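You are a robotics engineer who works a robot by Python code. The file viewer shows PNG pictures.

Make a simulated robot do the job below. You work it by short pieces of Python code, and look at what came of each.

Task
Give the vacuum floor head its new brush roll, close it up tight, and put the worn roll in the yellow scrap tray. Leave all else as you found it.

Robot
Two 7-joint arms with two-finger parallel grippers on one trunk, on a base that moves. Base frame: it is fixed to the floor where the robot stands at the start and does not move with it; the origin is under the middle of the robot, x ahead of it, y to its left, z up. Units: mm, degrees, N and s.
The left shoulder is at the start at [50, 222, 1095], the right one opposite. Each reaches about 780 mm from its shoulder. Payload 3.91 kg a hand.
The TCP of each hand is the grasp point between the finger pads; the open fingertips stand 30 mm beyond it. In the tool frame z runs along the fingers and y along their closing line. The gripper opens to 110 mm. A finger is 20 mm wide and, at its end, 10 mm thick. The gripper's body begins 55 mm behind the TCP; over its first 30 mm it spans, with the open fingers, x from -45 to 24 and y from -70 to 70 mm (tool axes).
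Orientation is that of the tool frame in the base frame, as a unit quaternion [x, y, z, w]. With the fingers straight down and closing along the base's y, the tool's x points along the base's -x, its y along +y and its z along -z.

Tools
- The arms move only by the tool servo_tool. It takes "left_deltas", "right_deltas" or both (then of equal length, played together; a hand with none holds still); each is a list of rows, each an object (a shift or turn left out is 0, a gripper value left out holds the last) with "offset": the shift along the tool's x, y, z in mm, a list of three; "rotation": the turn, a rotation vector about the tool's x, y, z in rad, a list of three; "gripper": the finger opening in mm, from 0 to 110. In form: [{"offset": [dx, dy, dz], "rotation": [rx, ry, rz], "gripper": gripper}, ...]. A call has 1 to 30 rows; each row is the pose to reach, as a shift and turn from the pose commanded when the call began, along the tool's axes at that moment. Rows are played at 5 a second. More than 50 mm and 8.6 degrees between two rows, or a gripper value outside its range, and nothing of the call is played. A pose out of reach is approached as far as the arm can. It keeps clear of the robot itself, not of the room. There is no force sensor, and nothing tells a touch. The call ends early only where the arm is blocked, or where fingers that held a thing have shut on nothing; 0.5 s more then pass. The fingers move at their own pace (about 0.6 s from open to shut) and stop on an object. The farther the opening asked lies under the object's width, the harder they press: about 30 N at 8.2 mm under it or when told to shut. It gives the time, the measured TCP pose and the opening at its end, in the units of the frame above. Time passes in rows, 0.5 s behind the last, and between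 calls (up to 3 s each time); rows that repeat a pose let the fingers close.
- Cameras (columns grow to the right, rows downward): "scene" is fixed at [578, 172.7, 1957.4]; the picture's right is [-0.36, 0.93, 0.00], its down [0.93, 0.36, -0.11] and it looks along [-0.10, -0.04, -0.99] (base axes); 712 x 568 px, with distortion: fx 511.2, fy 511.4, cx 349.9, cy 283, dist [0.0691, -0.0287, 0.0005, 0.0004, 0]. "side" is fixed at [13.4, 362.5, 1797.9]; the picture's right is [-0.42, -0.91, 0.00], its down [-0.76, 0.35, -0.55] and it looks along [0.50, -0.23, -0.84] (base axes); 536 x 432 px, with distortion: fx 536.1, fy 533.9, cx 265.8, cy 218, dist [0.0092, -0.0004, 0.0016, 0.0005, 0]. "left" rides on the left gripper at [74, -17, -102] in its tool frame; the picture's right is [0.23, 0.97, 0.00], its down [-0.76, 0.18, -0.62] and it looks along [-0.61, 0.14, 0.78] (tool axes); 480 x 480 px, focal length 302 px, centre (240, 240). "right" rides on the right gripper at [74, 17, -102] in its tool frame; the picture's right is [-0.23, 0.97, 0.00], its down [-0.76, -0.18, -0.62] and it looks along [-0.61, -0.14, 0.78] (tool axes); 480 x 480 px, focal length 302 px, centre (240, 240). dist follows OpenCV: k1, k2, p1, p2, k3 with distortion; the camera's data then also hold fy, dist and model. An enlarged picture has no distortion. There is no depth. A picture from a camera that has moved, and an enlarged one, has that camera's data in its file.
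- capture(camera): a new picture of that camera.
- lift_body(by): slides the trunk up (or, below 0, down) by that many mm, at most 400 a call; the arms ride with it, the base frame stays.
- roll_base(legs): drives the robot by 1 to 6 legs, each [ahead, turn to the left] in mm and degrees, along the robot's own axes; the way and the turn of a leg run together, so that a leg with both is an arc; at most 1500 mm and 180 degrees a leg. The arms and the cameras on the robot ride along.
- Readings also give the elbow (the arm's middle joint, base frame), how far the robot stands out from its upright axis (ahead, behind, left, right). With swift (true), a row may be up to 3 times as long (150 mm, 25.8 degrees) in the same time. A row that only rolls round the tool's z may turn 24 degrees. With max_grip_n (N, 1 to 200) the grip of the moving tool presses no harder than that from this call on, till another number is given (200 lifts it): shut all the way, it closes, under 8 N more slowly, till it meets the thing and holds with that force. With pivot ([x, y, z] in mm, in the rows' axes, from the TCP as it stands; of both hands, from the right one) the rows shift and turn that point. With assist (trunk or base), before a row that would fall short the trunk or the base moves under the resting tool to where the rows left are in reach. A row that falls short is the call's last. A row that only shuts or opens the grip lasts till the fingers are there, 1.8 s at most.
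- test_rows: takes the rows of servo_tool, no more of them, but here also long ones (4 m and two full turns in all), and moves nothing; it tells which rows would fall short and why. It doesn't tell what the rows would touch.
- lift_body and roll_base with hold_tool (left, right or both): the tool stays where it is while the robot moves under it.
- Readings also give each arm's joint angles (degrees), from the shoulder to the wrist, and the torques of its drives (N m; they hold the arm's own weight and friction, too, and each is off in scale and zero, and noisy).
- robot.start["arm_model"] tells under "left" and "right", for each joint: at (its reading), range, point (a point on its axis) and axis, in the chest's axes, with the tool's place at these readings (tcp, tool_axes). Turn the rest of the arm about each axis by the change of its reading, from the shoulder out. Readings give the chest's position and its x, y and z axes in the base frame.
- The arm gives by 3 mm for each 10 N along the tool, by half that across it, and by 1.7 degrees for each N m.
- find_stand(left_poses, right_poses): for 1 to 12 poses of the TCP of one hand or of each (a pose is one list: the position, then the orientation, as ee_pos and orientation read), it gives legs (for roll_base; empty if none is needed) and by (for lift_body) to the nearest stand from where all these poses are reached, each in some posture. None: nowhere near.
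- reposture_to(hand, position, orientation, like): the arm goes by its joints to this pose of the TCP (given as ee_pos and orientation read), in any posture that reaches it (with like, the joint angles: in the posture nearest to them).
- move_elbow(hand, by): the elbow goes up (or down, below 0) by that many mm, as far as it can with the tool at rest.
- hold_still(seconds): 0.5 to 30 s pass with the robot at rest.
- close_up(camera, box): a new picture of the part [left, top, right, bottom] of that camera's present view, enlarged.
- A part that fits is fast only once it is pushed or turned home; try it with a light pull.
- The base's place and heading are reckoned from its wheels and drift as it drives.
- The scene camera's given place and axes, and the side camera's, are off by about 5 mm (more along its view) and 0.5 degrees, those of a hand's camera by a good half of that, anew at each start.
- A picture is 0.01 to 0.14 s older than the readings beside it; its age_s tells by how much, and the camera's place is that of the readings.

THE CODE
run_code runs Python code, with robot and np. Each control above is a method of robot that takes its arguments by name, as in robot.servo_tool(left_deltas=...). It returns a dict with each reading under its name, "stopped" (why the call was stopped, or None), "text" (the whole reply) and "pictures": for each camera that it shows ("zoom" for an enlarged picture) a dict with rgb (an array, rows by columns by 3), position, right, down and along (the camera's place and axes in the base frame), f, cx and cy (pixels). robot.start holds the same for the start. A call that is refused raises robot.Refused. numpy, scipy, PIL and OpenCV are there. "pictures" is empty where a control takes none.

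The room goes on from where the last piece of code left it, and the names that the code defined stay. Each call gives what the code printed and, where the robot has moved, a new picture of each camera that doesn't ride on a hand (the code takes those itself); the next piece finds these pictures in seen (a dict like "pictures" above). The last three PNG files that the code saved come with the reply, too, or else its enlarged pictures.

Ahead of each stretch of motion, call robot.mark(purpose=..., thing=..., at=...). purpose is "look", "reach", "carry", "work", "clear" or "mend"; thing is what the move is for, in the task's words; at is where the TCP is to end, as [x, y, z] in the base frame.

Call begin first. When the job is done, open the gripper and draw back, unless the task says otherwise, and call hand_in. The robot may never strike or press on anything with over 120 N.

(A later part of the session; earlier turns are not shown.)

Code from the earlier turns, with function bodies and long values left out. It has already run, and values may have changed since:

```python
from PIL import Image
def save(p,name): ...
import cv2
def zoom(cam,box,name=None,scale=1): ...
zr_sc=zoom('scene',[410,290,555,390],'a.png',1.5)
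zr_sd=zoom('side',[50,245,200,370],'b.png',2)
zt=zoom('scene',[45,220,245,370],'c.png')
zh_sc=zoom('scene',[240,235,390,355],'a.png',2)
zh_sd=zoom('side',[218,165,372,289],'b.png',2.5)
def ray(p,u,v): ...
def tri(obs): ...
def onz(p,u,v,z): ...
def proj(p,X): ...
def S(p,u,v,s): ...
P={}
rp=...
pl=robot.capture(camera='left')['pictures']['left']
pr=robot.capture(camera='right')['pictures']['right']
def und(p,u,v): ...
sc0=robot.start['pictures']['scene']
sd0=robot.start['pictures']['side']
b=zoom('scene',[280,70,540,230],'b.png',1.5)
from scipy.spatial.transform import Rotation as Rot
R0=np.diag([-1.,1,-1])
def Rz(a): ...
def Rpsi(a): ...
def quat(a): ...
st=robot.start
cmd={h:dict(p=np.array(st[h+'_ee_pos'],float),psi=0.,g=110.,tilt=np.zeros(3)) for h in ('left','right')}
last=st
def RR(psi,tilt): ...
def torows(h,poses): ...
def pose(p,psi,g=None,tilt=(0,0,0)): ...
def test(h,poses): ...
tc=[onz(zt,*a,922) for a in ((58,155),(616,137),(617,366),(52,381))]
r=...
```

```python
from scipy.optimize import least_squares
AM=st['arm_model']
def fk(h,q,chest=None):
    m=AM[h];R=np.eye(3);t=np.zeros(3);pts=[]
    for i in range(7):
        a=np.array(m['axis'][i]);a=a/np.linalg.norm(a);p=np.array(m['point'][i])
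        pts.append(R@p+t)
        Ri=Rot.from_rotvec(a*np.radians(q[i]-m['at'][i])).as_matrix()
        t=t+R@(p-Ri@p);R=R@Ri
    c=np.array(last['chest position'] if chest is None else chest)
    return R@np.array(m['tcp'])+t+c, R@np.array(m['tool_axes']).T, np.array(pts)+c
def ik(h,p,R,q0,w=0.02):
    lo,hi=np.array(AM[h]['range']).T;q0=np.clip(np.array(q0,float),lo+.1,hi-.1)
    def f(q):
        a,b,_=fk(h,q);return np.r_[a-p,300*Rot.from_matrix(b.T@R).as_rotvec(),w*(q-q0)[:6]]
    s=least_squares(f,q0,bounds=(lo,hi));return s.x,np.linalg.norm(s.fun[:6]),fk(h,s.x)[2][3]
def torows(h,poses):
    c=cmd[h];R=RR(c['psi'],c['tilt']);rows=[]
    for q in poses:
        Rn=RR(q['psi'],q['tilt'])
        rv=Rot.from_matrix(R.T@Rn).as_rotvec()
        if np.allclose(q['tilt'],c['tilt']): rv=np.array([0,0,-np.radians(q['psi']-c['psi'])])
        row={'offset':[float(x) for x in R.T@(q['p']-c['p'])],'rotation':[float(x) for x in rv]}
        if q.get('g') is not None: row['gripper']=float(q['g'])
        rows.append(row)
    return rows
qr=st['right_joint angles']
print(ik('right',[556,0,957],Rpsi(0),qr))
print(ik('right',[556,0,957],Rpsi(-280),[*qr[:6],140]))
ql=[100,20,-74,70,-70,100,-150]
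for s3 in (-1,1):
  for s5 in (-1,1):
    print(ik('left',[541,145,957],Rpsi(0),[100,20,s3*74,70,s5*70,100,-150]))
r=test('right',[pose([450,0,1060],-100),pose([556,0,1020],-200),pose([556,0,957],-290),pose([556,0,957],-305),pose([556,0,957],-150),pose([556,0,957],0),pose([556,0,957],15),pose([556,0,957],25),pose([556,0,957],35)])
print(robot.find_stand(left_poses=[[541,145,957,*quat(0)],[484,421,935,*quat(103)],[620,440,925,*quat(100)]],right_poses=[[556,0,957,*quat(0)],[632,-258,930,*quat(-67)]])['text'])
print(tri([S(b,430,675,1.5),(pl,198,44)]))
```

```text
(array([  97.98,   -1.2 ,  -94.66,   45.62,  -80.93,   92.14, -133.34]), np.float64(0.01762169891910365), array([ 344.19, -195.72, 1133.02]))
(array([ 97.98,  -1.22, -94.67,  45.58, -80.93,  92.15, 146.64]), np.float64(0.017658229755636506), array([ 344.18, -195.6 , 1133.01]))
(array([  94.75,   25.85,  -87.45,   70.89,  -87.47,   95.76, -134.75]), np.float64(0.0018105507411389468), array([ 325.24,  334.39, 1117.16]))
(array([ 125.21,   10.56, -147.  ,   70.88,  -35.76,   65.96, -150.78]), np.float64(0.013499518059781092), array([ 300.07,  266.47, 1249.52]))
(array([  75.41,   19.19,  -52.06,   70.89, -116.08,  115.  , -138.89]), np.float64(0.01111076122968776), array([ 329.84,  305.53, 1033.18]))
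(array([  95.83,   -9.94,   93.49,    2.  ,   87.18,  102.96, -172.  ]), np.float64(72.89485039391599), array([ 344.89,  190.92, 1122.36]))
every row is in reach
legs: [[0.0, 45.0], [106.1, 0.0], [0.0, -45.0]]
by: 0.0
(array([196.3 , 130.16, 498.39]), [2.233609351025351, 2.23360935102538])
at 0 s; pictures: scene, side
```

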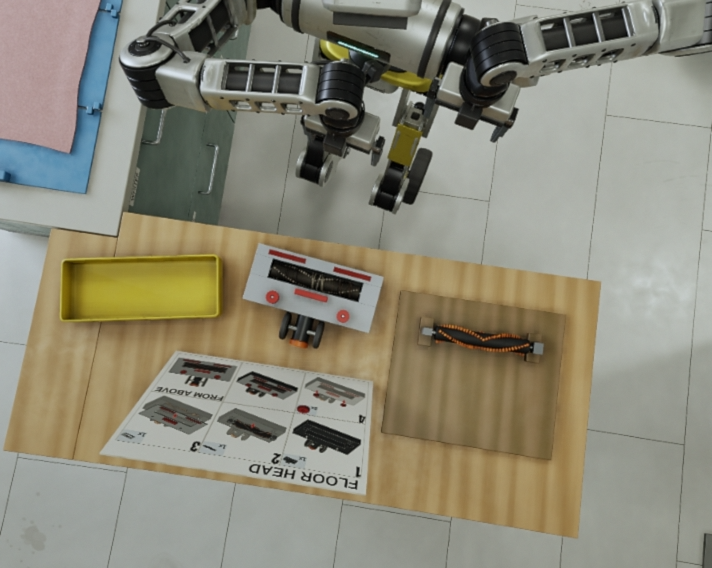

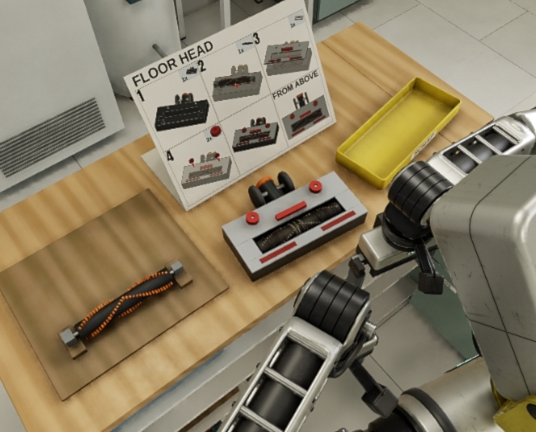

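```python
def meas(h,r=None):
    r=r or last
    R=Rot.from_quat(r[h+'_orientation']).as_matrix();return np.array(r[h+'_ee_pos'],float),R
def decomp(R,near):
    z=R[:,2];ax=np.cross([0,0,-1.],z);s=np.linalg.norm(ax);tilt=ax/s*np.arcsin(s) if s>1e-9 else np.zeros(3)
    M=Rot.from_rotvec(-tilt).as_matrix()@R@R0.T;psi=np.degrees(np.arctan2(M[1,0],M[0,0]))
    return psi+360*round((near-psi)/360),tilt
def sync(h,near=None):
    p,R=meas(h);psi,tilt=decomp(R,cmd[h]['psi'] if near is None else near);cmd[h].update(p=p,psi=psi,tilt=tilt)
def report(h):
    p,R=meas(h);psi,tilt=decomp(R,cmd[h]['psi'])
    print(h,'t',last['time'],'pos',p,'err',p-cmd[h]['p'],'psi %.2f (cmd %.1f)'%(psi,cmd[h]['psi']),'tilt',np.degrees(tilt),'grip',last[h+'_gripper_width'],'stopped',last['stopped'])
    print('   q',last[h+'_joint angles'],'tau',last[h+'_joint torques'],'chest',last['chest position'])
def play(h,poses,**kw):
    global last
    last=robot.servo_tool(**{h+'_deltas':torows(h,poses)},**kw)
    e=poses[-1];cmd[h].update(p=e['p'].copy(),psi=e['psi'],tilt=e['tilt'].copy())
    for q in poses:
        if q.get('g') is not None: cmd[h]['g']=q['g']
    report(h);return last
def path(h,wps,v=40,w=8.0,start=None,n=None):
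    """rounded path through waypoints, eased; v mm and w deg per row at most"""
    c=start or cmd[h]
    X=np.array([np.r_[q['p'],q['psi'],np.degrees(q['tilt'])] for q in [c]+wps])
    d=np.diff(X,axis=0);vs=np.array([q.get('v',v) for q in wps])
    L=np.maximum(np.maximum(np.linalg.norm(d[:,:3],axis=1)/vs,np.linalg.norm(d[:,3:],axis=1)/w),1e-3)
    s=np.r_[0,np.cumsum(L)];T=s[-1]
    if n is None: n=max(1,int(np.ceil(T+1.0)))
    sp=np.ones(n)
    if n>2: sp[0]=sp[-1]=.5
    u=np.cumsum(sp)/sp.sum()*T;out=[]
    for k,t in enumerate(u):
        hw=min(.6,t,T-t)
        x=np.mean([[np.interp(tt,s,X[:,j]) for j in range(7)] for tt in np.linspace(t-hw,t+hw,5)],axis=0)
        i=min(np.searchsorted(s,t-1e-9)-1,len(wps)-1)
        out.append(pose(x[:3],x[3],wps[max(i,0)].get('g'),np.radians(x[4:])))
    return out
def go(h,wps,v=40,w=8.0,**kw):
    ps=path(h,wps,v,w)
    while ps:
        k=len(ps) if len(ps)<=30 else int(np.ceil(len(ps)/np.ceil(len(ps)/30)))
        r=play(h,ps[:k],**kw);ps=ps[k:]
        if r['stopped']: raise RuntimeError(r['text'])
    return r
def W(p,psi,g=None,v=None,tilt=(0,0,0)):
    q=pose(p,psi,g,tilt)
    if v: q['v']=v
    return q
robot.mark(purpose='reach',thing='right nut of the floor head',at=[556,0,957])
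last=robot.roll_base(legs=[[70,0]]);print(last['text'])
sync('left');sync('right');print(cmd)
go('right',[W([505,15,1075],-85)])
print(last['text'],last['pictures'].keys())
views=[]
def snap(h):
    p=robot.capture(camera=h)['pictures'][h];p['hand']=h;p['tcp'],p['R']=meas(h);p['cmd']={k:np.copy(v) for k,v in cmd[h].items()};p['gw']=last[h+'_gripper_width'];views.append(p);return p
def big(p,name,s=2): Image.fromarray(cv2.resize(p['rgb'],None,fx=s,fy=s,interpolation=cv2.INTER_CUBIC)).save(name)
big(snap('right'),'a.png')
```

```text
time: 1.3
left_ee_pos: [251.1, 216.1, 1128.2]
left_orientation: [-0.001, 1.0, -0.001, 0.0]
left_gripper_width: 109.9
left_joint angles: [14.6, 127.0, 39.9, 135.8, -25.6, 93.5, -122.4]
left_joint torques: [1.26, 4.94, 1.52, -5.58, 0.03, -0.03, 0.02]
left_elbow: [90.4, 450.8, 1285.0]
right_ee_pos: [349.5, 37.2, 1090.4]
right_orientation: [0.0, 1.0, 0.0, 0.0]
right_gripper_width: 110.1
right_joint angles: [112.9, 7.5, -74.4, 104.5, -62.8, 101.0, -77.2]
right_joint torques: [10.03, 1.76, 5.38, -1.94, 0.03, -0.01, -0.06]
right_elbow: [397.1, -243.3, 1216.2]
trunk travel left (down, up): [-337.0, 145.0]
robot x, y, heading: [71.7, 1.1, 0.0]
stands out: [388.0, 293.0, 522.0, 300.0]
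chest position: [73.5, 1.6, 1095.0]
chest axes: [[1.0, 0.0022, -0.0005], [-0.0022, 1.0, 0.0], [0.0005, 0.0, 1.0]]
{'left': {'p': array([ 251.1,  216.1, 1128.2]), 'psi': np.float64(0.11459152082900122), 'g': 110.0, 'tilt': array([-0., -0., -0.])}, 'right': {'p': array([ 349.5,   37.2, 1090.4]), 'psi': np.float64(0.0), 'g': 110.0, 'tilt': array([0., 0., 0.])}}
right t 4.1 pos [ 506.5   14.3 1075. ] err [ 1.5 -0.7  0. ] psi -85.06 (cmd -85.0) tilt [-0.09  0.24  0.  ] grip 110.1 stopped None
   q [114.6, 8.9, -91.4, 78.0, -66.5, 97.5, -24.6] tau [12.23, 2.28, 5.59, -1.95, 0.09, -0.06, -0.06] chest [73.5, 0.8, 1096.8]
time: 4.1
left_ee_pos: [251.1, 216.1, 1128.3]
left_orientation: [-0.001, 1.0, -0.001, 0.001]
left_gripper_width: 109.9
left_joint angles: [14.6, 126.9, 39.9, 135.9, -25.7, 93.4, -122.4]
left_joint torques: [1.15, 5.19, 1.48, -5.72, 0.04, -0.02, 0.02]
left_elbow: [89.8, 451.0, 1284.3]
right_ee_pos: [506.5, 14.3, 1075.0]
right_orientation: [0.676, 0.737, -0.002, -0.001]
right_gripper_width: 110.1
right_joint angles: [114.6, 8.9, -91.4, 78.0, -66.5, 97.5, -24.6]
right_joint torques: [12.23, 2.28, 5.59, -1.95, 0.09, -0.06, -0.06]
right_elbow: [393.4, -248.7, 1220.6]
right joints allow a turn about the tool's z of: [230.0, -150.0]
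trunk travel left (down, up): [-337.0, 145.0]
robot x, y, heading: [72.1, 1.1, 0.0]
stands out: [504.0, 293.0, 522.0, 306.0]
chest position: [73.5, 0.8, 1096.8]
chest axes: [[1.0, 0.0022, 0.0], [-0.0022, 1.0, 0.0001], [0.0, -0.0001, 1.0]] dict_keys([])
at 4 s; pictures: scene, side, a.png
```

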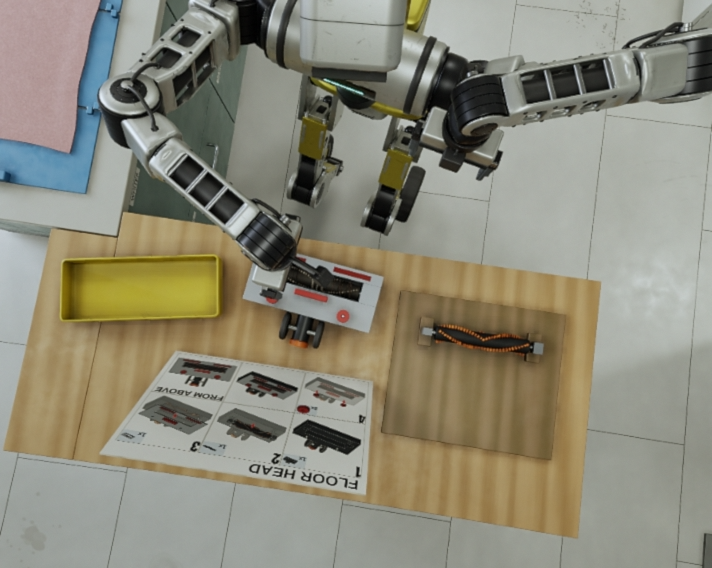

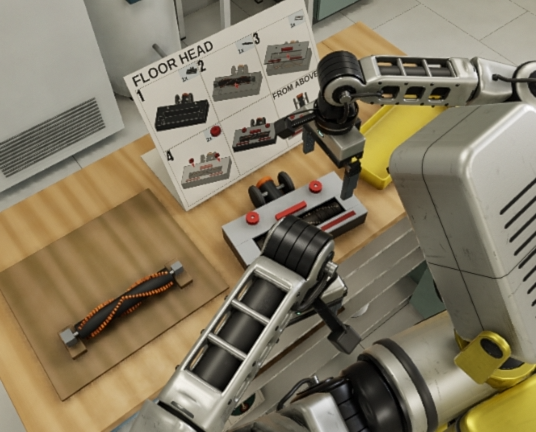

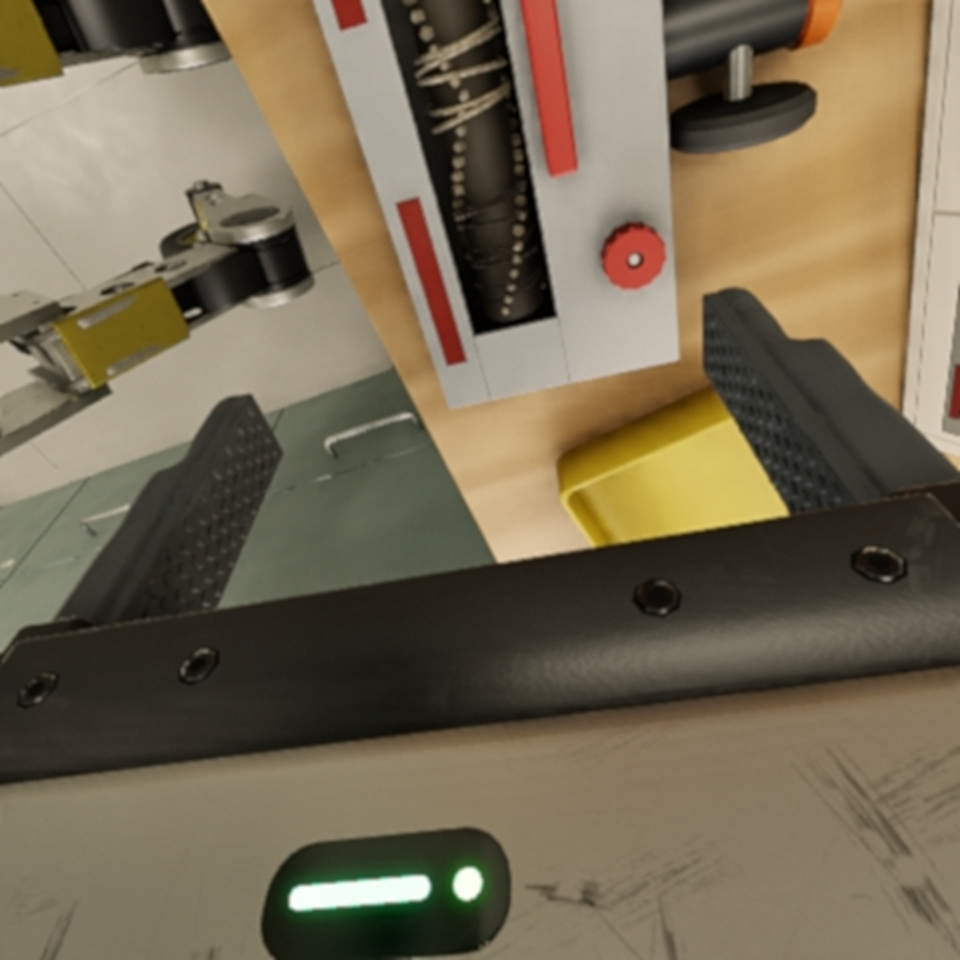

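```python
def hz(h,box,name=None,s=2):
    p=zoom(h,box,name,s);p['hand']=h;p['tcp'],p['R']=meas(h);p['cmd']={k:np.copy(v) for k,v in cmd[h].items()};p['gw']=last[h+'_gripper_width'];return p
v1=hz('right',[100,0,390,290],'a.png')
go('right',[W([548,3,1030],-185,70)])
v2=hz('right',[100,0,390,290],'b.png');snap('right')
go('right',[W([556,0,988],-285,42)])
v3=hz('right',[100,0,390,290],'c.png');snap('right')
for v in (v1,v2,v3): print(v['R'].T@(v['position']-v['tcp']),v['R'].T@v['along'],v['f'],v['cx'],v['cy'])
```

```text
right t 7.2 pos [ 549.3    3.5 1029.2] err [ 1.3  0.5 -0.8] psi -184.81 (cmd -185.0) tilt [-0.23  0.01  0.  ] grip 70.1 stopped None
   q [116.5, 7.1, -106.0, 72.1, -61.3, 87.4, 65.6] tau [12.75, 1.6, 4.76, -2.23, -0.09, -0.1, -0.03] chest [73.5, 0.9, 1096.8]
right t 10.4 pos [556.   -0.4 987. ] err [ 0.  -0.4 -1. ] psi -284.95 (cmd -285.0) tilt [-0.09 -0.07 -0.  ] grip 42.0 stopped None
   q [121.2, 3.5, -122.0, 73.4, -50.2, 75.0, 160.4] tau [13.59, 2.01, 4.07, -3.35, 0.12, 0.04, 0.01] chest [73.0, -0.9, 1094.1]
[  71.79   16.42 -101.36] [-0.61 -0.14  0.78] 500.6 231.7 397.2
[  73.34   19.02 -102.91] [-0.61 -0.14  0.78] 500.6 231.7 397.2
[  73.89   16.78 -102.84] [-0.61 -0.14  0.78] 500.6 231.7 397.2
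at 10 s; pictures: scene, side, a.png, b.png, c.png
```

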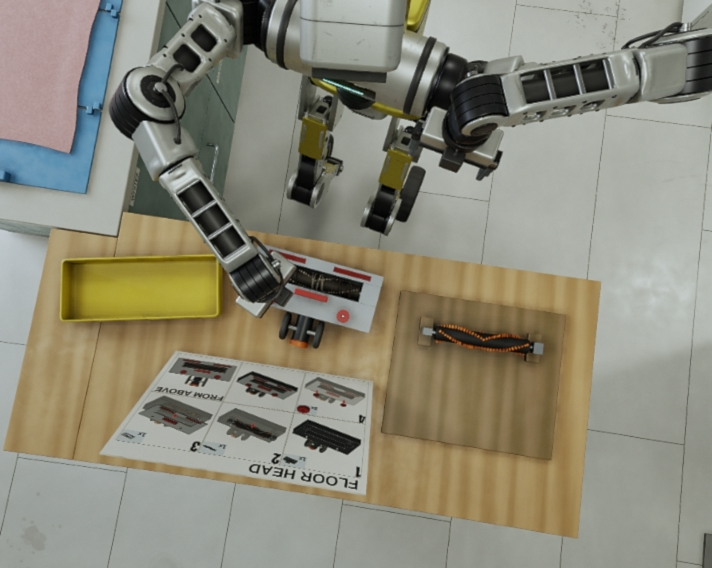

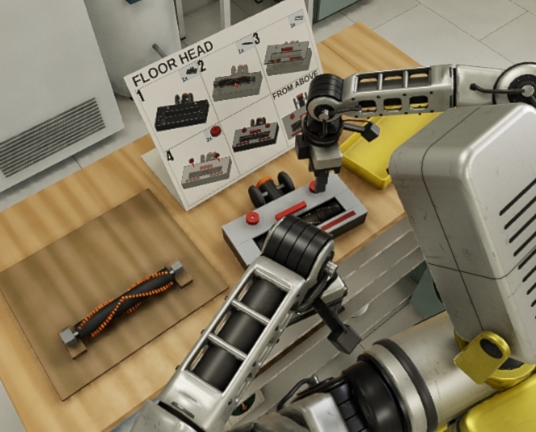

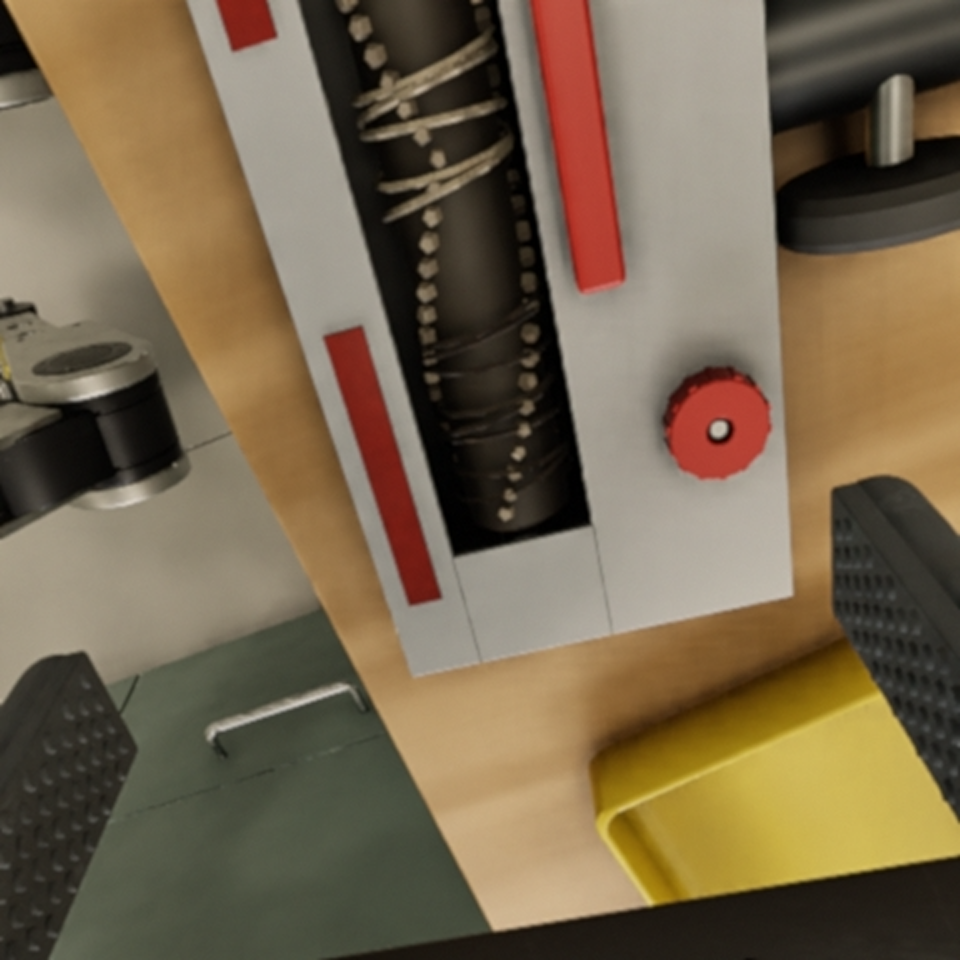

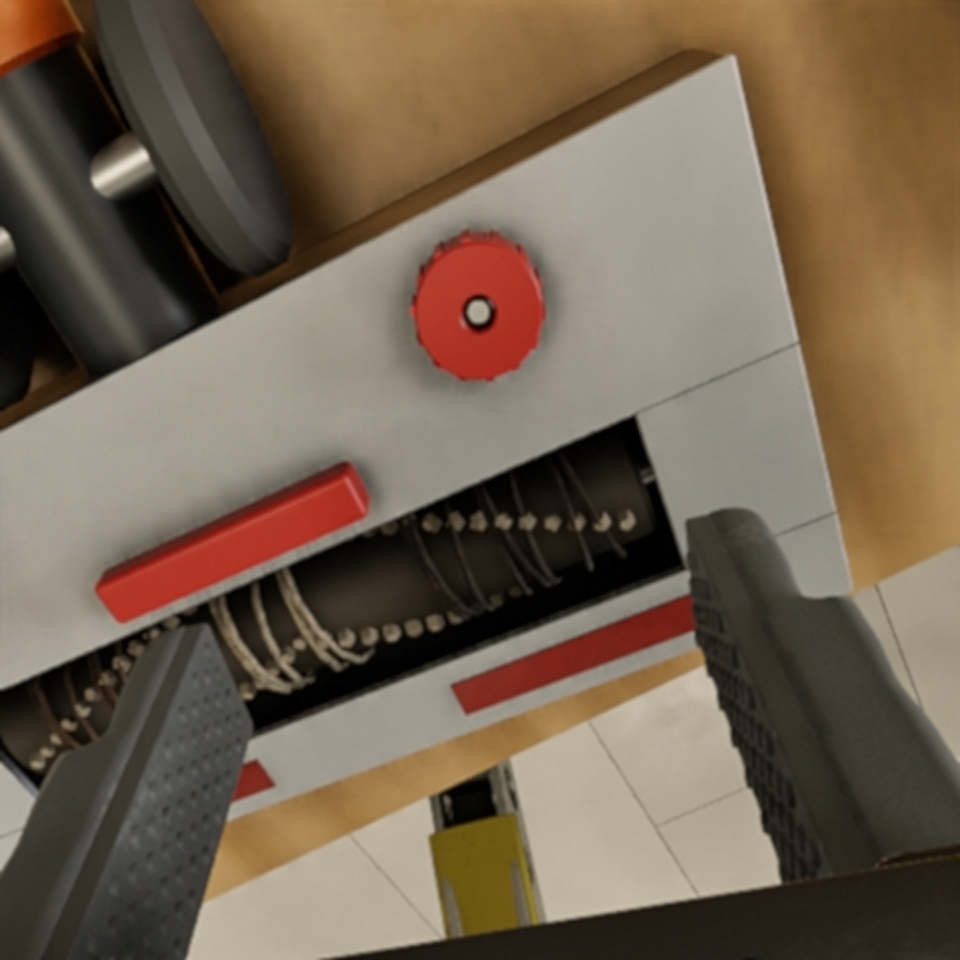

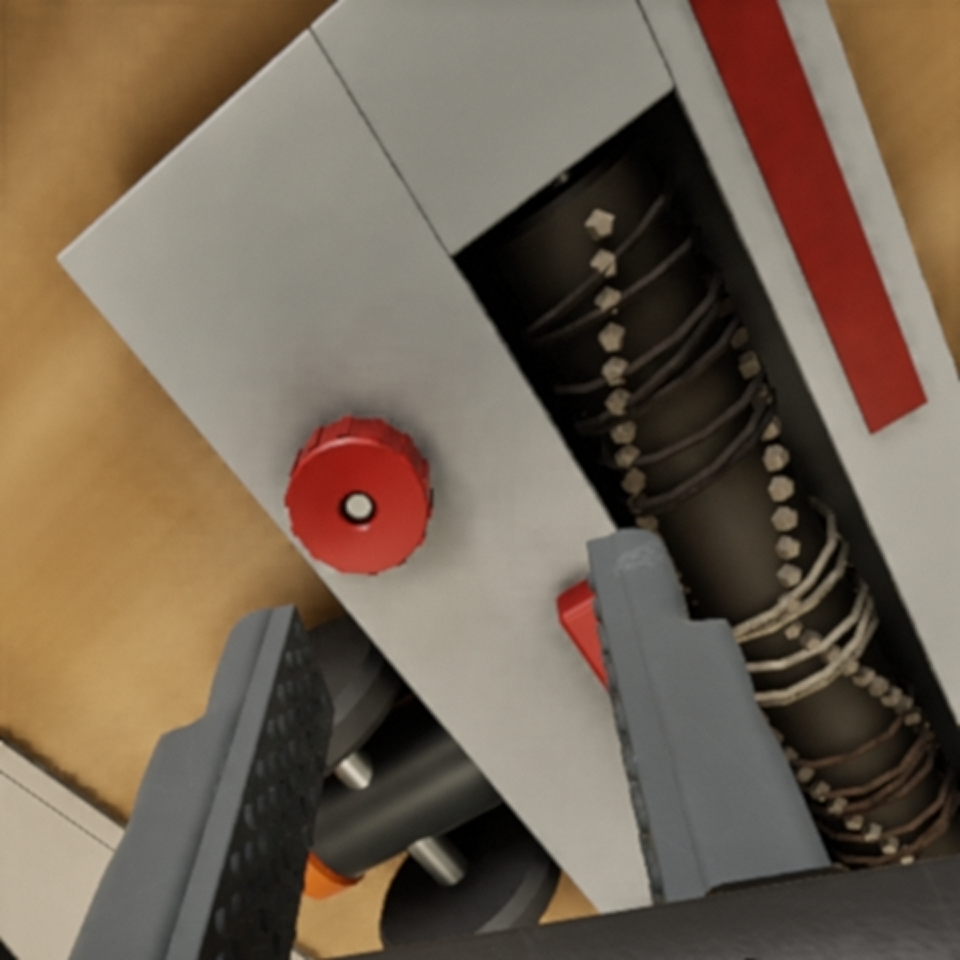

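```python
r=robot.capture(camera='right');print(r['text']);print(r['pictures']['right']['position'],v3['position'],views[-1]['position'])
def ax(p): return np.array([p['right'],p['down'],p['along']],float).T
for h,p in (('left',pl),('right',pr)):
    t,R=meas(h,st);print(h,R.T@(p['position']-t));print(np.round(R.T@ax(p),4).tolist())
for v in (v1,v2,v3): print(np.round(v['R'].T@ax(v),4).tolist())
for v,uv in ((v1,(719,428)),(v2,(479,312)),(v3,(358,506))): print(onz(*S(v,*uv,2),937),onz(*S(v,*uv,2),932))
print(tri([S(v1,719,428,2),S(v2,479,312,2),S(v3,358,506,2)]))
v3b=hz('right',[160,110,320,270],'a.png')
zs=zoom('side',[285,150,365,215],'b.png',2)
```

```text
taken
[ 520.6  -67.3 1089.9] [ 520.6  -67.3 1089.9] [ 520.6  -67.3 1089.9]
left [  73.5   -16.5  -102.55]
[[0.2274, -0.7616, -0.6067], [0.9738, 0.1796, 0.1395], [0.0027, -0.6226, 0.7825]]
right [  73.1   15.8 -102.2]
[[-0.2262, -0.762, -0.6068], [0.9741, -0.1767, -0.1413], [0.0005, -0.623, 0.7822]]
[[-0.2252, -0.7616, -0.6075], [0.9742, -0.1763, -0.1401], [-0.0004, -0.6235, 0.7818]]
[[-0.2291, -0.7608, -0.6072], [0.9734, -0.1791, -0.1429], [-0.0, -0.6237, 0.7815]]
[[-0.2273, -0.7626, -0.6057], [0.9738, -0.1783, -0.1409], [-0.0006, -0.6218, 0.7832]]
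[564.71  -0.45 937.  ] [565.7   -2.29 932.  ]
[577.61 -10.78 937.  ] [576.51 -10.51 932.  ]
[565.13 -19.94 937.  ] [566.59 -18.4  932.  ]
(array([571.63, -10.47, 909.45]), [1.423632903387466, 1.164945459408242, 1.788746692662617])
at 10 s; pictures: a.png, b.png
```

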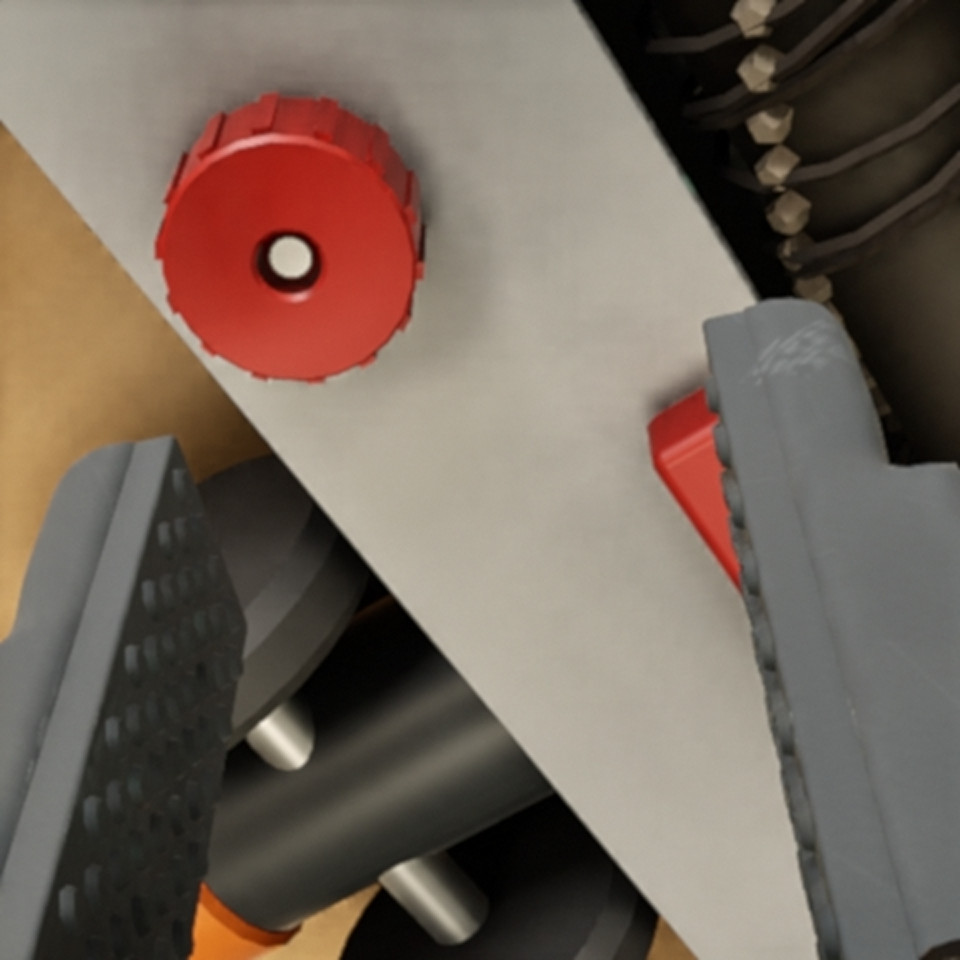

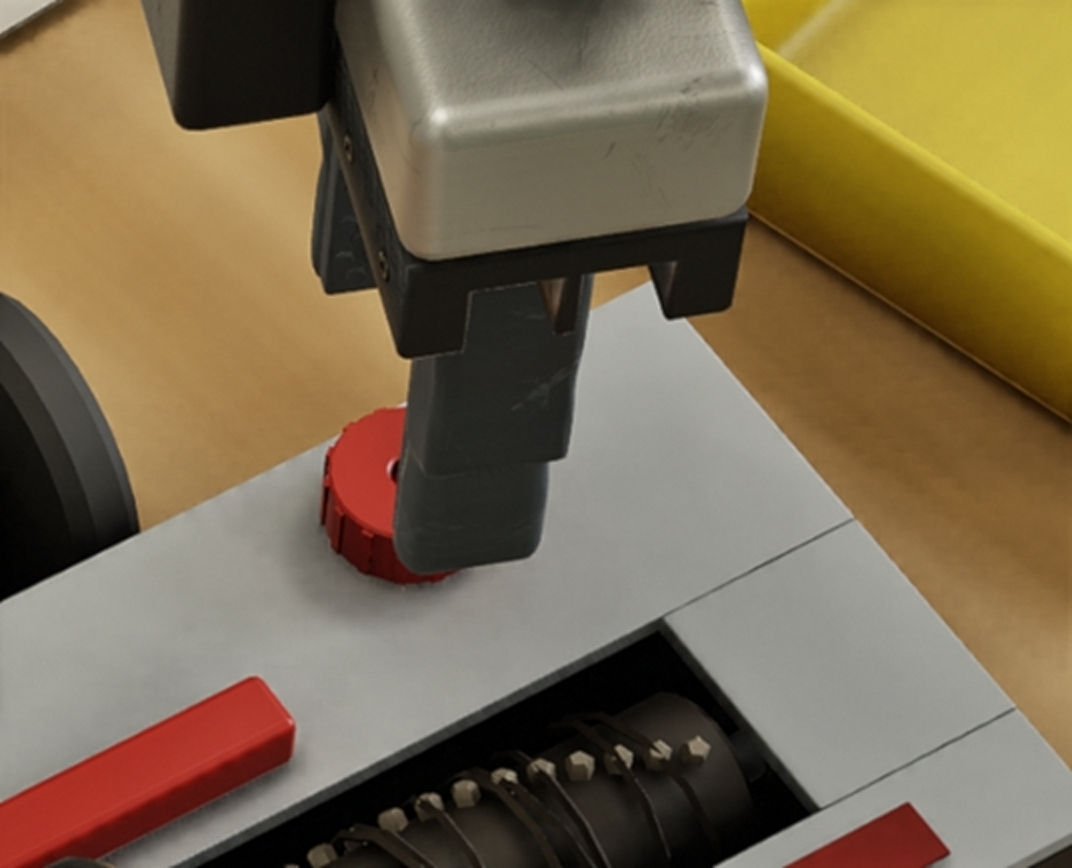

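```python
def orth(M):
    u,_,vt=np.linalg.svd(M);return u@vt
MT={'right':np.array([73.6,17,-102.3]),'left':np.array([73.6,-17,-102.3])}
MR={'right':orth(np.array([[-0.227,-0.7617,-0.6068],[0.9739,-0.178,-0.141],[0,-0.623,0.7822]])),
    'left':orth(np.array([[0.227,-0.7617,-0.6068],[0.9739,0.178,0.141],[0,-0.623,0.7822]]))}
# observations: (view, scale, {name:(u,v)})
zh_sc['cam']=zr_sc['cam']=zt['cam']='scene';zh_sd['cam']=zr_sd['cam']=zs['cam']='side'
v1['id']='r1';v2['id']='r2';v3['id']='r3';v3b['id']='r3'
OBS=[(zh_sc,2,{'NR':(177,79),'NL':(1363,400),'FL':(1221,931),'FR':(23,603),'sR':(303.5,589),'sL':(976,772),'wNR':(309,222),'wNL':(1173,457),'wFL':(1124,640),'wFR':(258,405),
  'eNR':(147,178),'eFR':(94,361),'eNL':(1337,499),'eFL':(1287,685),'r1':(279,133),'r2':(628,228),'r3':(616,275),'r4':(265,180),'l1':(895,300),'l2':(1247,396),'l3':(1235,442),'l4':(882,347)}),
 (zh_sd,2.5,{'NR':(1302,405),'NL':(298,943),'FL':(33,538),'FR':(1006,53),'sR':(849,183),'sL':(299,458),'wNR':(1114,399),'wNL':(388,777),'wFL':(297,643),'wFR':(1015,275),
  'eNR':(1243,334),'eFR':(1138,210),'eNL':(245,860),'eFL':(152,715),'r1':(1202,427),'r2':(916,580),'r3':(890,546),'r4':(1175,395),'l1':(691,699),'l2':(382,863),'l3':(358,826),'l4':(666,664)}),
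 (v1,2,{'sR':(719,428),'NR':(413,677),'FR':(793,596),'wNR':(453,556),'wFR':(592,525),'eNR':(481,662),'eFR':(612,634),'r1':(409,606),'r2':(324,335),'r3':(362,326),'r4':(441,598),
   't++':(833,488),'t+-':(85,652),'t--':(136,748),'t-+':(835,614)}),
 (v2,2,{'sR':(479,312),'FR':(734,55),'wFR':(635,415),'eFR':(799,343),'eNR':(837,512),'r2':(467,715),'r3':(451,685),'l1':(275,785),'l4':(257,758),'t++':(686,520),'t+-':(209,623),'t--':(253,728)}),
 (v3,2,{'sR':(358,506),'FR':(58,259),'wFR':(452,257),'wNR':(675,87),'eFR':(311,27),'r2':(928,402),'r3':(871,435)}),
 (v3b,2,{'sR':(290.5,257),'t++':(703,321),'t+-':(175,435),'t--':(246,630)}),
 (zr_sc,1.5,{k:v[0] for k,v in rp.items()}),(zr_sd,2,{k:v[1] for k,v in rp.items()})]
PLANE=['NR','NL','FL','FR','wNR','wNL','wFL','wFR','eNR','eFR','eNL','eFL']
def toolpose(v):
    h=v['hand'];Rc=orth(ax(v))@MR[h].T;tc=v['position']-Rc@MT[h]
    c=v['cmd'];Rm=RR(float(c['psi']),c['tilt'])
    return (v['tcp']+tc+2*c['p'])/4, orth(v['R']+Rc+2*Rm)
def BA(verbose=True):
    global SOL
    names=sorted({k for _,_,o in OBS for k in o if not k.startswith('t+') and not k.startswith('t-')})
    ids={v['id']:v for v,_,_ in OBS if 'id' in v}
    tp={i:toolpose(v) for i,v in ids.items()}
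    idx={};x0=[]
    def add(k,val): idx[k]=slice(len(x0),len(x0)+len(val));x0.extend(val)
    for c in ('scene','side','left','right'): add(c,[0]*6)
    for i in ids: add(i,[0]*6)
    add('tip_',[10,0,30])
    for n in names:
        ob=[S(v,*o[n],s) for v,s,o in OBS if n in o]
        add('P'+n,list(tri(ob)[0] if len(ob)>1 else onz(*ob[0],910)))
    x0=np.array(x0,float)
    def cam(v,x):
        if 'cam' in v:
            e=x[idx[v['cam']]];return v['position']+e[:3],Rot.from_rotvec(np.radians(e[3:])).as_matrix()@orth(ax(v)),None,None
        h=v['hand'];e=x[idx[h]];d=x[idx[v['id']]];t,R=tp[v['id']]
        t=t+d[:3];R=Rot.from_rotvec(np.radians(d[3:])).as_matrix()@R
        return t+R@(MT[h]+e[:3]),R@Rot.from_rotvec(np.radians(e[3:])).as_matrix()@MR[h],t,R
    def f(x,show=False):
        res=[];tip=x[idx['tip_']]
        for v,s,o in OBS:
            c,A,t,R=cam(v,x);line=[]
            for k,uv in o.items():
                sg=1.2
                if k[:2] in('t+','t-'):
                    X=t+R@np.array([tip[0]*(1 if k[1]=='+' else -1),(v['gw']/2+tip[1])*(1 if k[2]=='+' else -1),tip[2]]);sg=2.5
                else: X=x[idx['P'+k]]
                d=A.T@(X-c);u=(np.array([v['cx'],v['cy']])+v['f']*d[:2]/d[2]+.5)*s-.5
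                res.extend((u-uv)/sg);line.append('%s %.0f,%.0f'%(k,*(u-uv)))
            if show: print(v.get('id',v.get('cam')),' | '.join(line))
        for c in ('scene','side'): res.extend(x[idx[c]]/np.array([6,6,9,.5,.5,.5]))
        for c in ('left','right'): res.extend(x[idx[c]]/np.array([3,3,4,.3,.3,.3]))
        for i in ids: res.extend(x[idx[i]]/np.array([.6,.6,.6,.12,.12,.12]))
        res.extend((tip-[10,0,30])/np.array([1.5,.5,.7]))
        zs_=np.array([x[idx['P'+n]][2] for n in PLANE]);res.extend((zs_-zs_.mean())/.15)
        return np.array(res)
    s=least_squares(f,x0,loss='soft_l1',f_scale=2.)
    cov=np.linalg.pinv(s.jac.T@s.jac);sd=np.sqrt(np.diag(cov))
    SOL={k:s.x[i] for k,i in idx.items()}
    if verbose:
        f(s.x,True)
        for k,i in idx.items(): print(k,s.x[i],'+-',sd[i])
BA()
```

```text
scene NR 1,0 | NL 1,-1 | FL 0,-1 | FR 0,1 | sR 1,-0 | sL 1,1 | wNR 0,1 | wNL -1,2 | wFL -1,-1 | wFR -1,-1 | eNR 1,0 | eFR 0,-0 | eNL 0,0 | eFL -1,0 | r1 -0,0 | r2 -0,0 | r3 -1,-1 | r4 0,-1 | l1 -0,0 | l2 0,0 | l3 -0,-0 | l4 -1,-0
side NR 1,-2 | NL 0,-3 | FL -0,-1 | FR -0,1 | sR -0,0 | sL 1,-0 | wNR 2,1 | wNL 1,3 | wFL -2,0 | wFR -3,0 | eNR 2,-1 | eFR 1,-0 | eNL 0,-0 | eFL -0,1 | r1 -1,0 | r2 0,-0 | r3 -0,-0 | r4 -1,0 | l1 -0,0 | l2 0,-0 | l3 -0,0 | l4 -1,0
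r1 sR -0,1 | NR -1,-1 | FR -1,-1 | wNR 0,1 | wFR -0,-0 | eNR 1,-0 | eFR 0,-0 | r1 -1,1 | r2 -1,0 | r3 1,-1 | r4 1,1 | t++ 0,1 | t+- -2,-2 | t-- 1,2 | t-+ -1,-1
r2 sR 0,-1 | FR 0,-0 | wFR 0,-0 | eFR -0,0 | eNR -1,0 | r2 -1,-0 | r3 -1,0 | l1 1,1 | l4 0,0 | t++ 0,1 | t+- -3,0 | t-- -1,-0
r3 sR 1,0 | FR -0,-1 | wFR 0,-0 | wNR -0,1 | eFR -0,0 | r2 -0,-0 | r3 0,-0
r3 sR -0,0 | t++ -0,1 | t+- 0,-0 | t-- 2,-1
scene wide_far_out -0,-0 | wide_near_out 0,0 | wide_near_in -0,-0 | wide_far_in -0,-0 | nar_near_in 0,0 | nar_far_in -1,-0 | nar_near_out 1,1 | nar_far_out 0,0 | tip 1,0
side wide_far_out -0,-0 | wide_near_out 0,0 | wide_near_in -0,-0 | wide_far_in -0,-0 | nar_near_in 0,-0 | nar_far_in -1,0 | nar_near_out 1,-0 | nar_far_out 0,-0 | tip 1,-0
scene [ 5.41 -3.79  0.71  0.06 -0.54  0.16] +- [5.33 3.23 4.19 0.17 0.29 0.16]
side [ 4.07  2.16  0.23 -0.01  0.15 -0.28] +- [3.87 3.06 4.2  0.14 0.2  0.16]
left [ 0. -0.  0.  0.  0. -0.] +- [3.  3.  4.  0.3 0.3 0.3]
right [-1.15  1.66 -0.75  0.11 -0.04 -0.03] +- [0.65 0.46 0.92 0.14 0.19 0.14]
r1 [ 0.   -0.12  0.03  0.    0.01 -0.  ] +- [0.49 0.52 0.5  0.11 0.11 0.1 ]
r2 [ 0.29 -0.15  0.14  0.02 -0.    0.01] +- [0.49 0.44 0.45 0.11 0.11 0.09]
r3 [-0.4   0.3  -0.17  0.01  0.01  0.02] +- [0.48 0.48 0.49 0.12 0.12 0.09]
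tip_ [ 9.73  0.67 30.03] +- [0.12 0.19 0.69]
PFL [567.64 201.32 902.3 ] +- [0.76 1.05 1.36]
PFR [595.82 -67.05 902.39] +- [0.53 0.53 1.35]
PNL [448.47 189.08 902.26] +- [0.84 1.02 1.36]
PNR [476.63 -79.38 902.3 ] +- [0.58 0.6  1.36]
PeFL [513.07 195.49 902.36] +- [0.74 1.02 1.36]
PeFR [541.04 -72.87 902.31] +- [0.47 0.53 1.36]
PeNL [471.17 191.39 902.33] +- [0.78 1.01 1.35]
PeNR [499.4  -77.21 902.31] +- [0.52 0.57 1.36]
Pl1 [465.52  85.64 903.44] +- [0.61 0.63 1.4 ]
Pl2 [457.31 164.99 903.34] +- [0.76 0.91 1.49]
Pl3 [467.68 166.06 903.7 ] +- [0.74 0.91 1.49]
Pl4 [476.07  86.61 903.26] +- [0.59 0.63 1.39]
Pnar_far_in [525.93 323.06 903.88] +- [1.05 1.58 1.61]
Pnar_far_out [530.25 305.64 903.57] +- [1.01 1.5  1.6 ]
Pnar_near_in [512.07 319.97 903.8 ] +- [1.05 1.56 1.6 ]
Pnar_near_out [516.58 302.45 903.38] +- [1.01 1.48 1.61]
Pr1 [479.96 -53.84 903.9 ] +- [0.55 0.56 1.47]
Pr2 [471.78  25.31 903.27] +- [0.53 0.47 1.35]
Pr3 [482.3   26.39 903.3 ] +- [0.5  0.46 1.35]
Pr4 [490.47 -52.81 903.59] +- [0.53 0.56 1.47]
PsL [555.32 139.98 912.42] +- [0.64 0.81 1.48]
PsR [570.88  -9.49 912.77] +- [0.44 0.42 1.29]
Ptip [496.81 421.98 911.44] +- [1.31 2.03 1.63]
PwFL [516.59 158.84 902.34] +- [0.66 0.88 1.36]
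PwFR [537.02 -36.03 902.36] +- [0.44 0.45 1.35]
PwNL [475.99 154.72 902.41] +- [0.73 0.87 1.36]
PwNR [495.74 -40.4  902.35] +- [0.49 0.47 1.35]
Pwide_far_in [484.85 525.51 903.77] +- [1.58 2.53 1.71]
Pwide_far_out [480.61 543.17 903.58] +- [1.63 2.62 1.73]
Pwide_near_in [463.22 520.44 904.35] +- [1.58 2.51 1.71]
Pwide_near_out [459.07 538.17 904.62] +- [1.63 2.59 1.72]
at 10 s; pictures: none, as the robot has not moved
```

```python
sR=SOL['PsR'].copy();sL=SOL['PsL'].copy();ZP=902.3
def hcam(v):
    h=v['hand'];t,R=toolpose(v);e=SOL[h]
    A=R@Rot.from_rotvec(np.radians(e[3:])).as_matrix()@MR[h]
    return dict(v,position=t+R@(MT[h]+e[:3]),right=A[:,0],down=A[:,1],along=A[:,2])
def tcam(v):
    h=v['hand'];e=SOL[h];A=Rot.from_rotvec(np.radians(e[3:])).as_matrix()@MR[h]
    return dict(v,position=MT[h]+e[:3],right=A[:,0],down=A[:,1],along=A[:,2])
def scam(v,c):
    e=SOL[c];A=Rot.from_rotvec(np.radians(e[3:])).as_matrix()@orth(ax(v))
    return dict(v,position=v['position']+e[:3],right=A[:,0],down=A[:,1],along=A[:,2])
robot.mark(purpose='reach',thing='right nut of the floor head',at=[570.9,-9.5,935])
go('right',[W([570.9,-9.5,962],-286,42),W([570.9,-9.5,935],-286,42,v=14)],v=20)
v4=hz('right',[160,110,320,270],'a.png')
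zs=zoom('side',[285,150,365,215],'b.png',2)
print((proj(hcam(v4),sR)+.5)*2-.5,(proj(tcam(v4),[0,0,935-sR[2]])+.5)*2-.5)
```

```text
right t 11.7 pos [573.9  -9.4 933.2] err [ 3.   0.1 -1.8] psi -285.85 (cmd -286.0) tilt [-0.16  0.02  0.  ] grip 42.0 stopped None
   q [115.2, 3.0, -125.2, 71.3, -53.2, 70.2, 159.5] tau [13.77, 1.89, 4.48, -2.63, -0.01, 0.03, -0.04] chest [73.0, -0.9, 1094.1]
[473.75 526.6 ] [460.71 533.18]
at 12 s; pictures: scene, side, a.png, b.png
```

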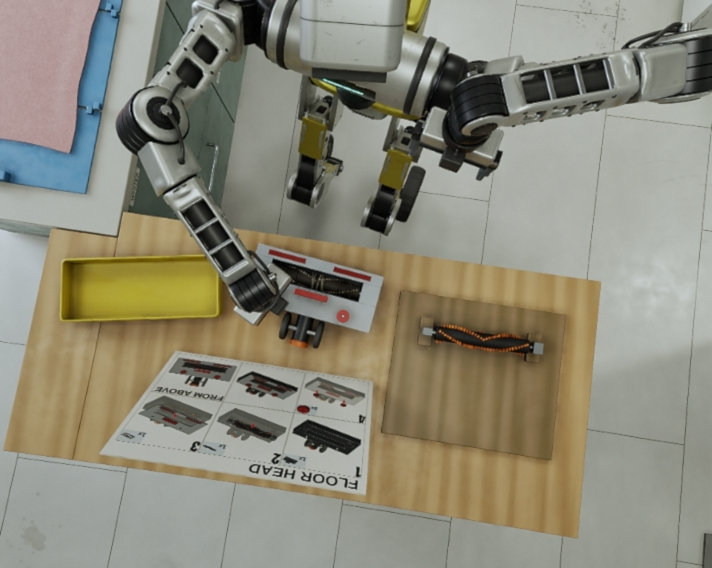

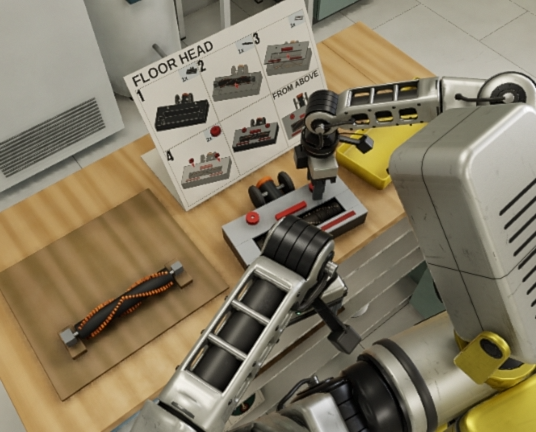

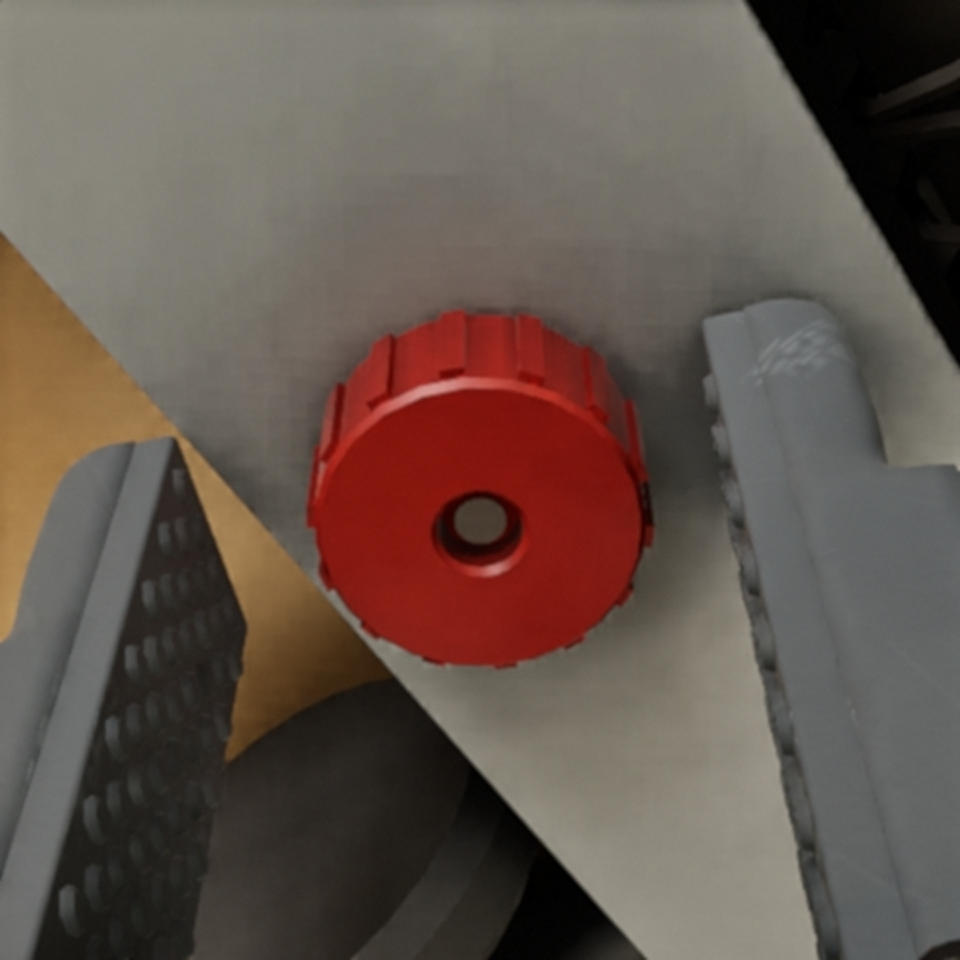

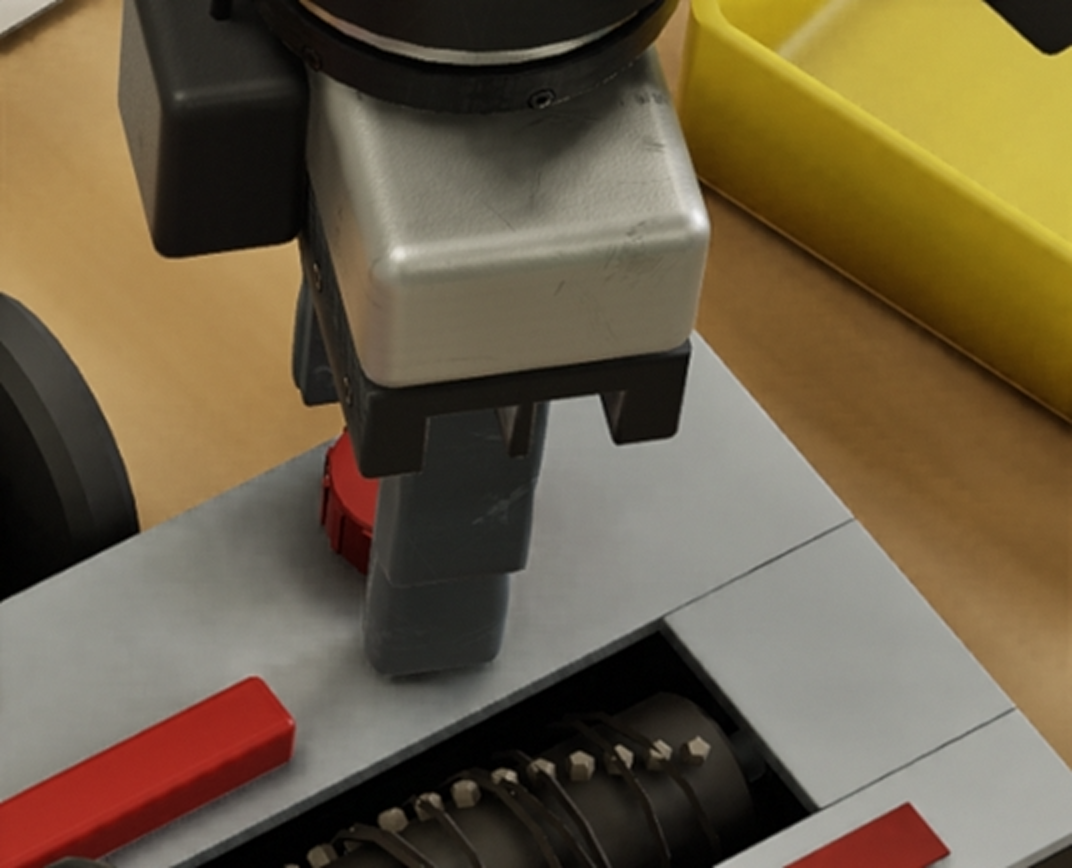

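```python
def errs(v):
    h=v['hand'];Rc=orth(ax(v))@MR[h].T;c=v['cmd'];Rm=RR(float(c['psi']),c['tilt']);tc=v['position']-Rm@MT[h]
    return v['tcp']-c['p'],tc-c['p'],np.degrees(Rot.from_matrix(v['R']@Rm.T).as_rotvec()),np.degrees(Rot.from_matrix(Rc@Rm.T).as_rotvec())
E=np.array([errs(v) for v in (v1,v2,v3,v4)])
for e in E: print(*e)
off=E[:,:2].mean((0,1));print(off)
for v in (v1,v2,v3,v3b,v4): v['cmd']['p']=v['cmd']['p']+off
cmd['right']['p']=cmd['right']['p']+off
v4w=hz('right',[100,0,390,290],'a.png')
```

```text
[ 1.5 -0.7  0. ] [ 1.58 -2.4  -1.1 ] [-0.09  0.24 -0.06] [-0.13  0.24  0.05]
[ 1.3  0.5 -0.8] [ 0.96 -0.85 -0.1 ] [-0.23  0.01  0.19] [-0.2   0.06  0.06]
[ 0.  -0.4 -1. ] [ 0.07 -0.61 -0.4 ] [-0.09 -0.07  0.05] [-0.16 -0.02  0.03]
[ 3.   0.1 -1.8] [ 2.53  1.56 -0.3 ] [-0.16  0.02  0.15] [-0.18 -0.01  0.14]
[ 1.37 -0.35 -0.69]
at 12 s; pictures: a.png
```

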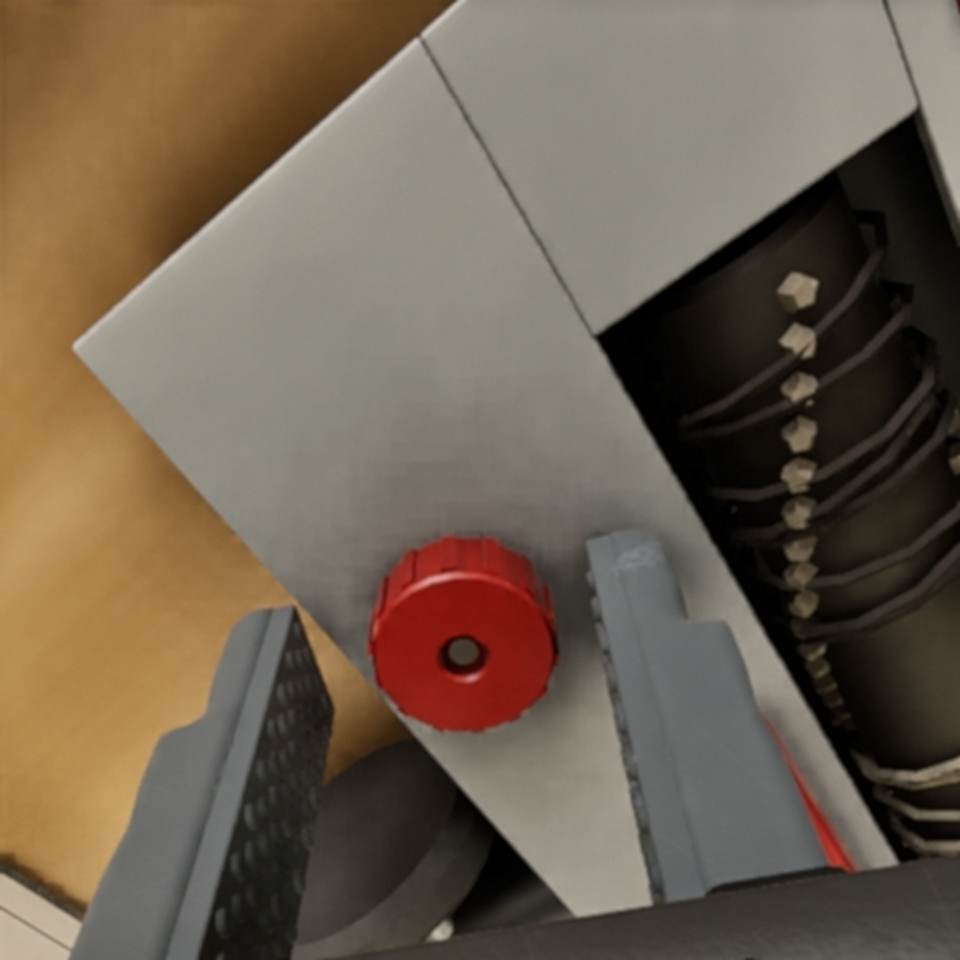

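```python
v4['id']=v4w['id']='r4'
OBS+=[(v4,2,{'sR':(480,520)}),(v4w,2,{'FR':(73,347),'eFR':(419,38),'wFR':(595,336),'wNR':(918,107),'sR':(462.5,651)})]
BA(False)
for k in ('right','r1','r2','r3','r4','tip_','PsR','PsL','PFR'): print(k,SOL[k])
t,R=toolpose(v4);print(t+SOL['r4'][:3],cmd['right']['p'],'stud - tcp',SOL['PsR']-t-SOL['r4'][:3])
```

```text
right [-1.3   1.72 -0.63  0.14 -0.01 -0.01]
r1 [-0.09 -0.08  0.06  0.    0.02  0.  ]
r2 [ 0.2  -0.25  0.13  0.01  0.    0.01]
r3 [-0.66  0.2  -0.22  0.01  0.02  0.03]
r4 [ 0.39  0.13  0.02  0.   -0.02 -0.03]
tip_ [ 9.71  0.64 30.02]
PsR [571.36  -9.69 912.15]
PsL [555.8  139.88 911.78]
PFR [596.33 -67.33 901.72]
[573.32  -9.18 934.1 ] [572.27  -9.85 934.31] stud - tcp [ -1.97  -0.5  -21.96]
at 12 s; pictures: none, as the robot has not moved
```

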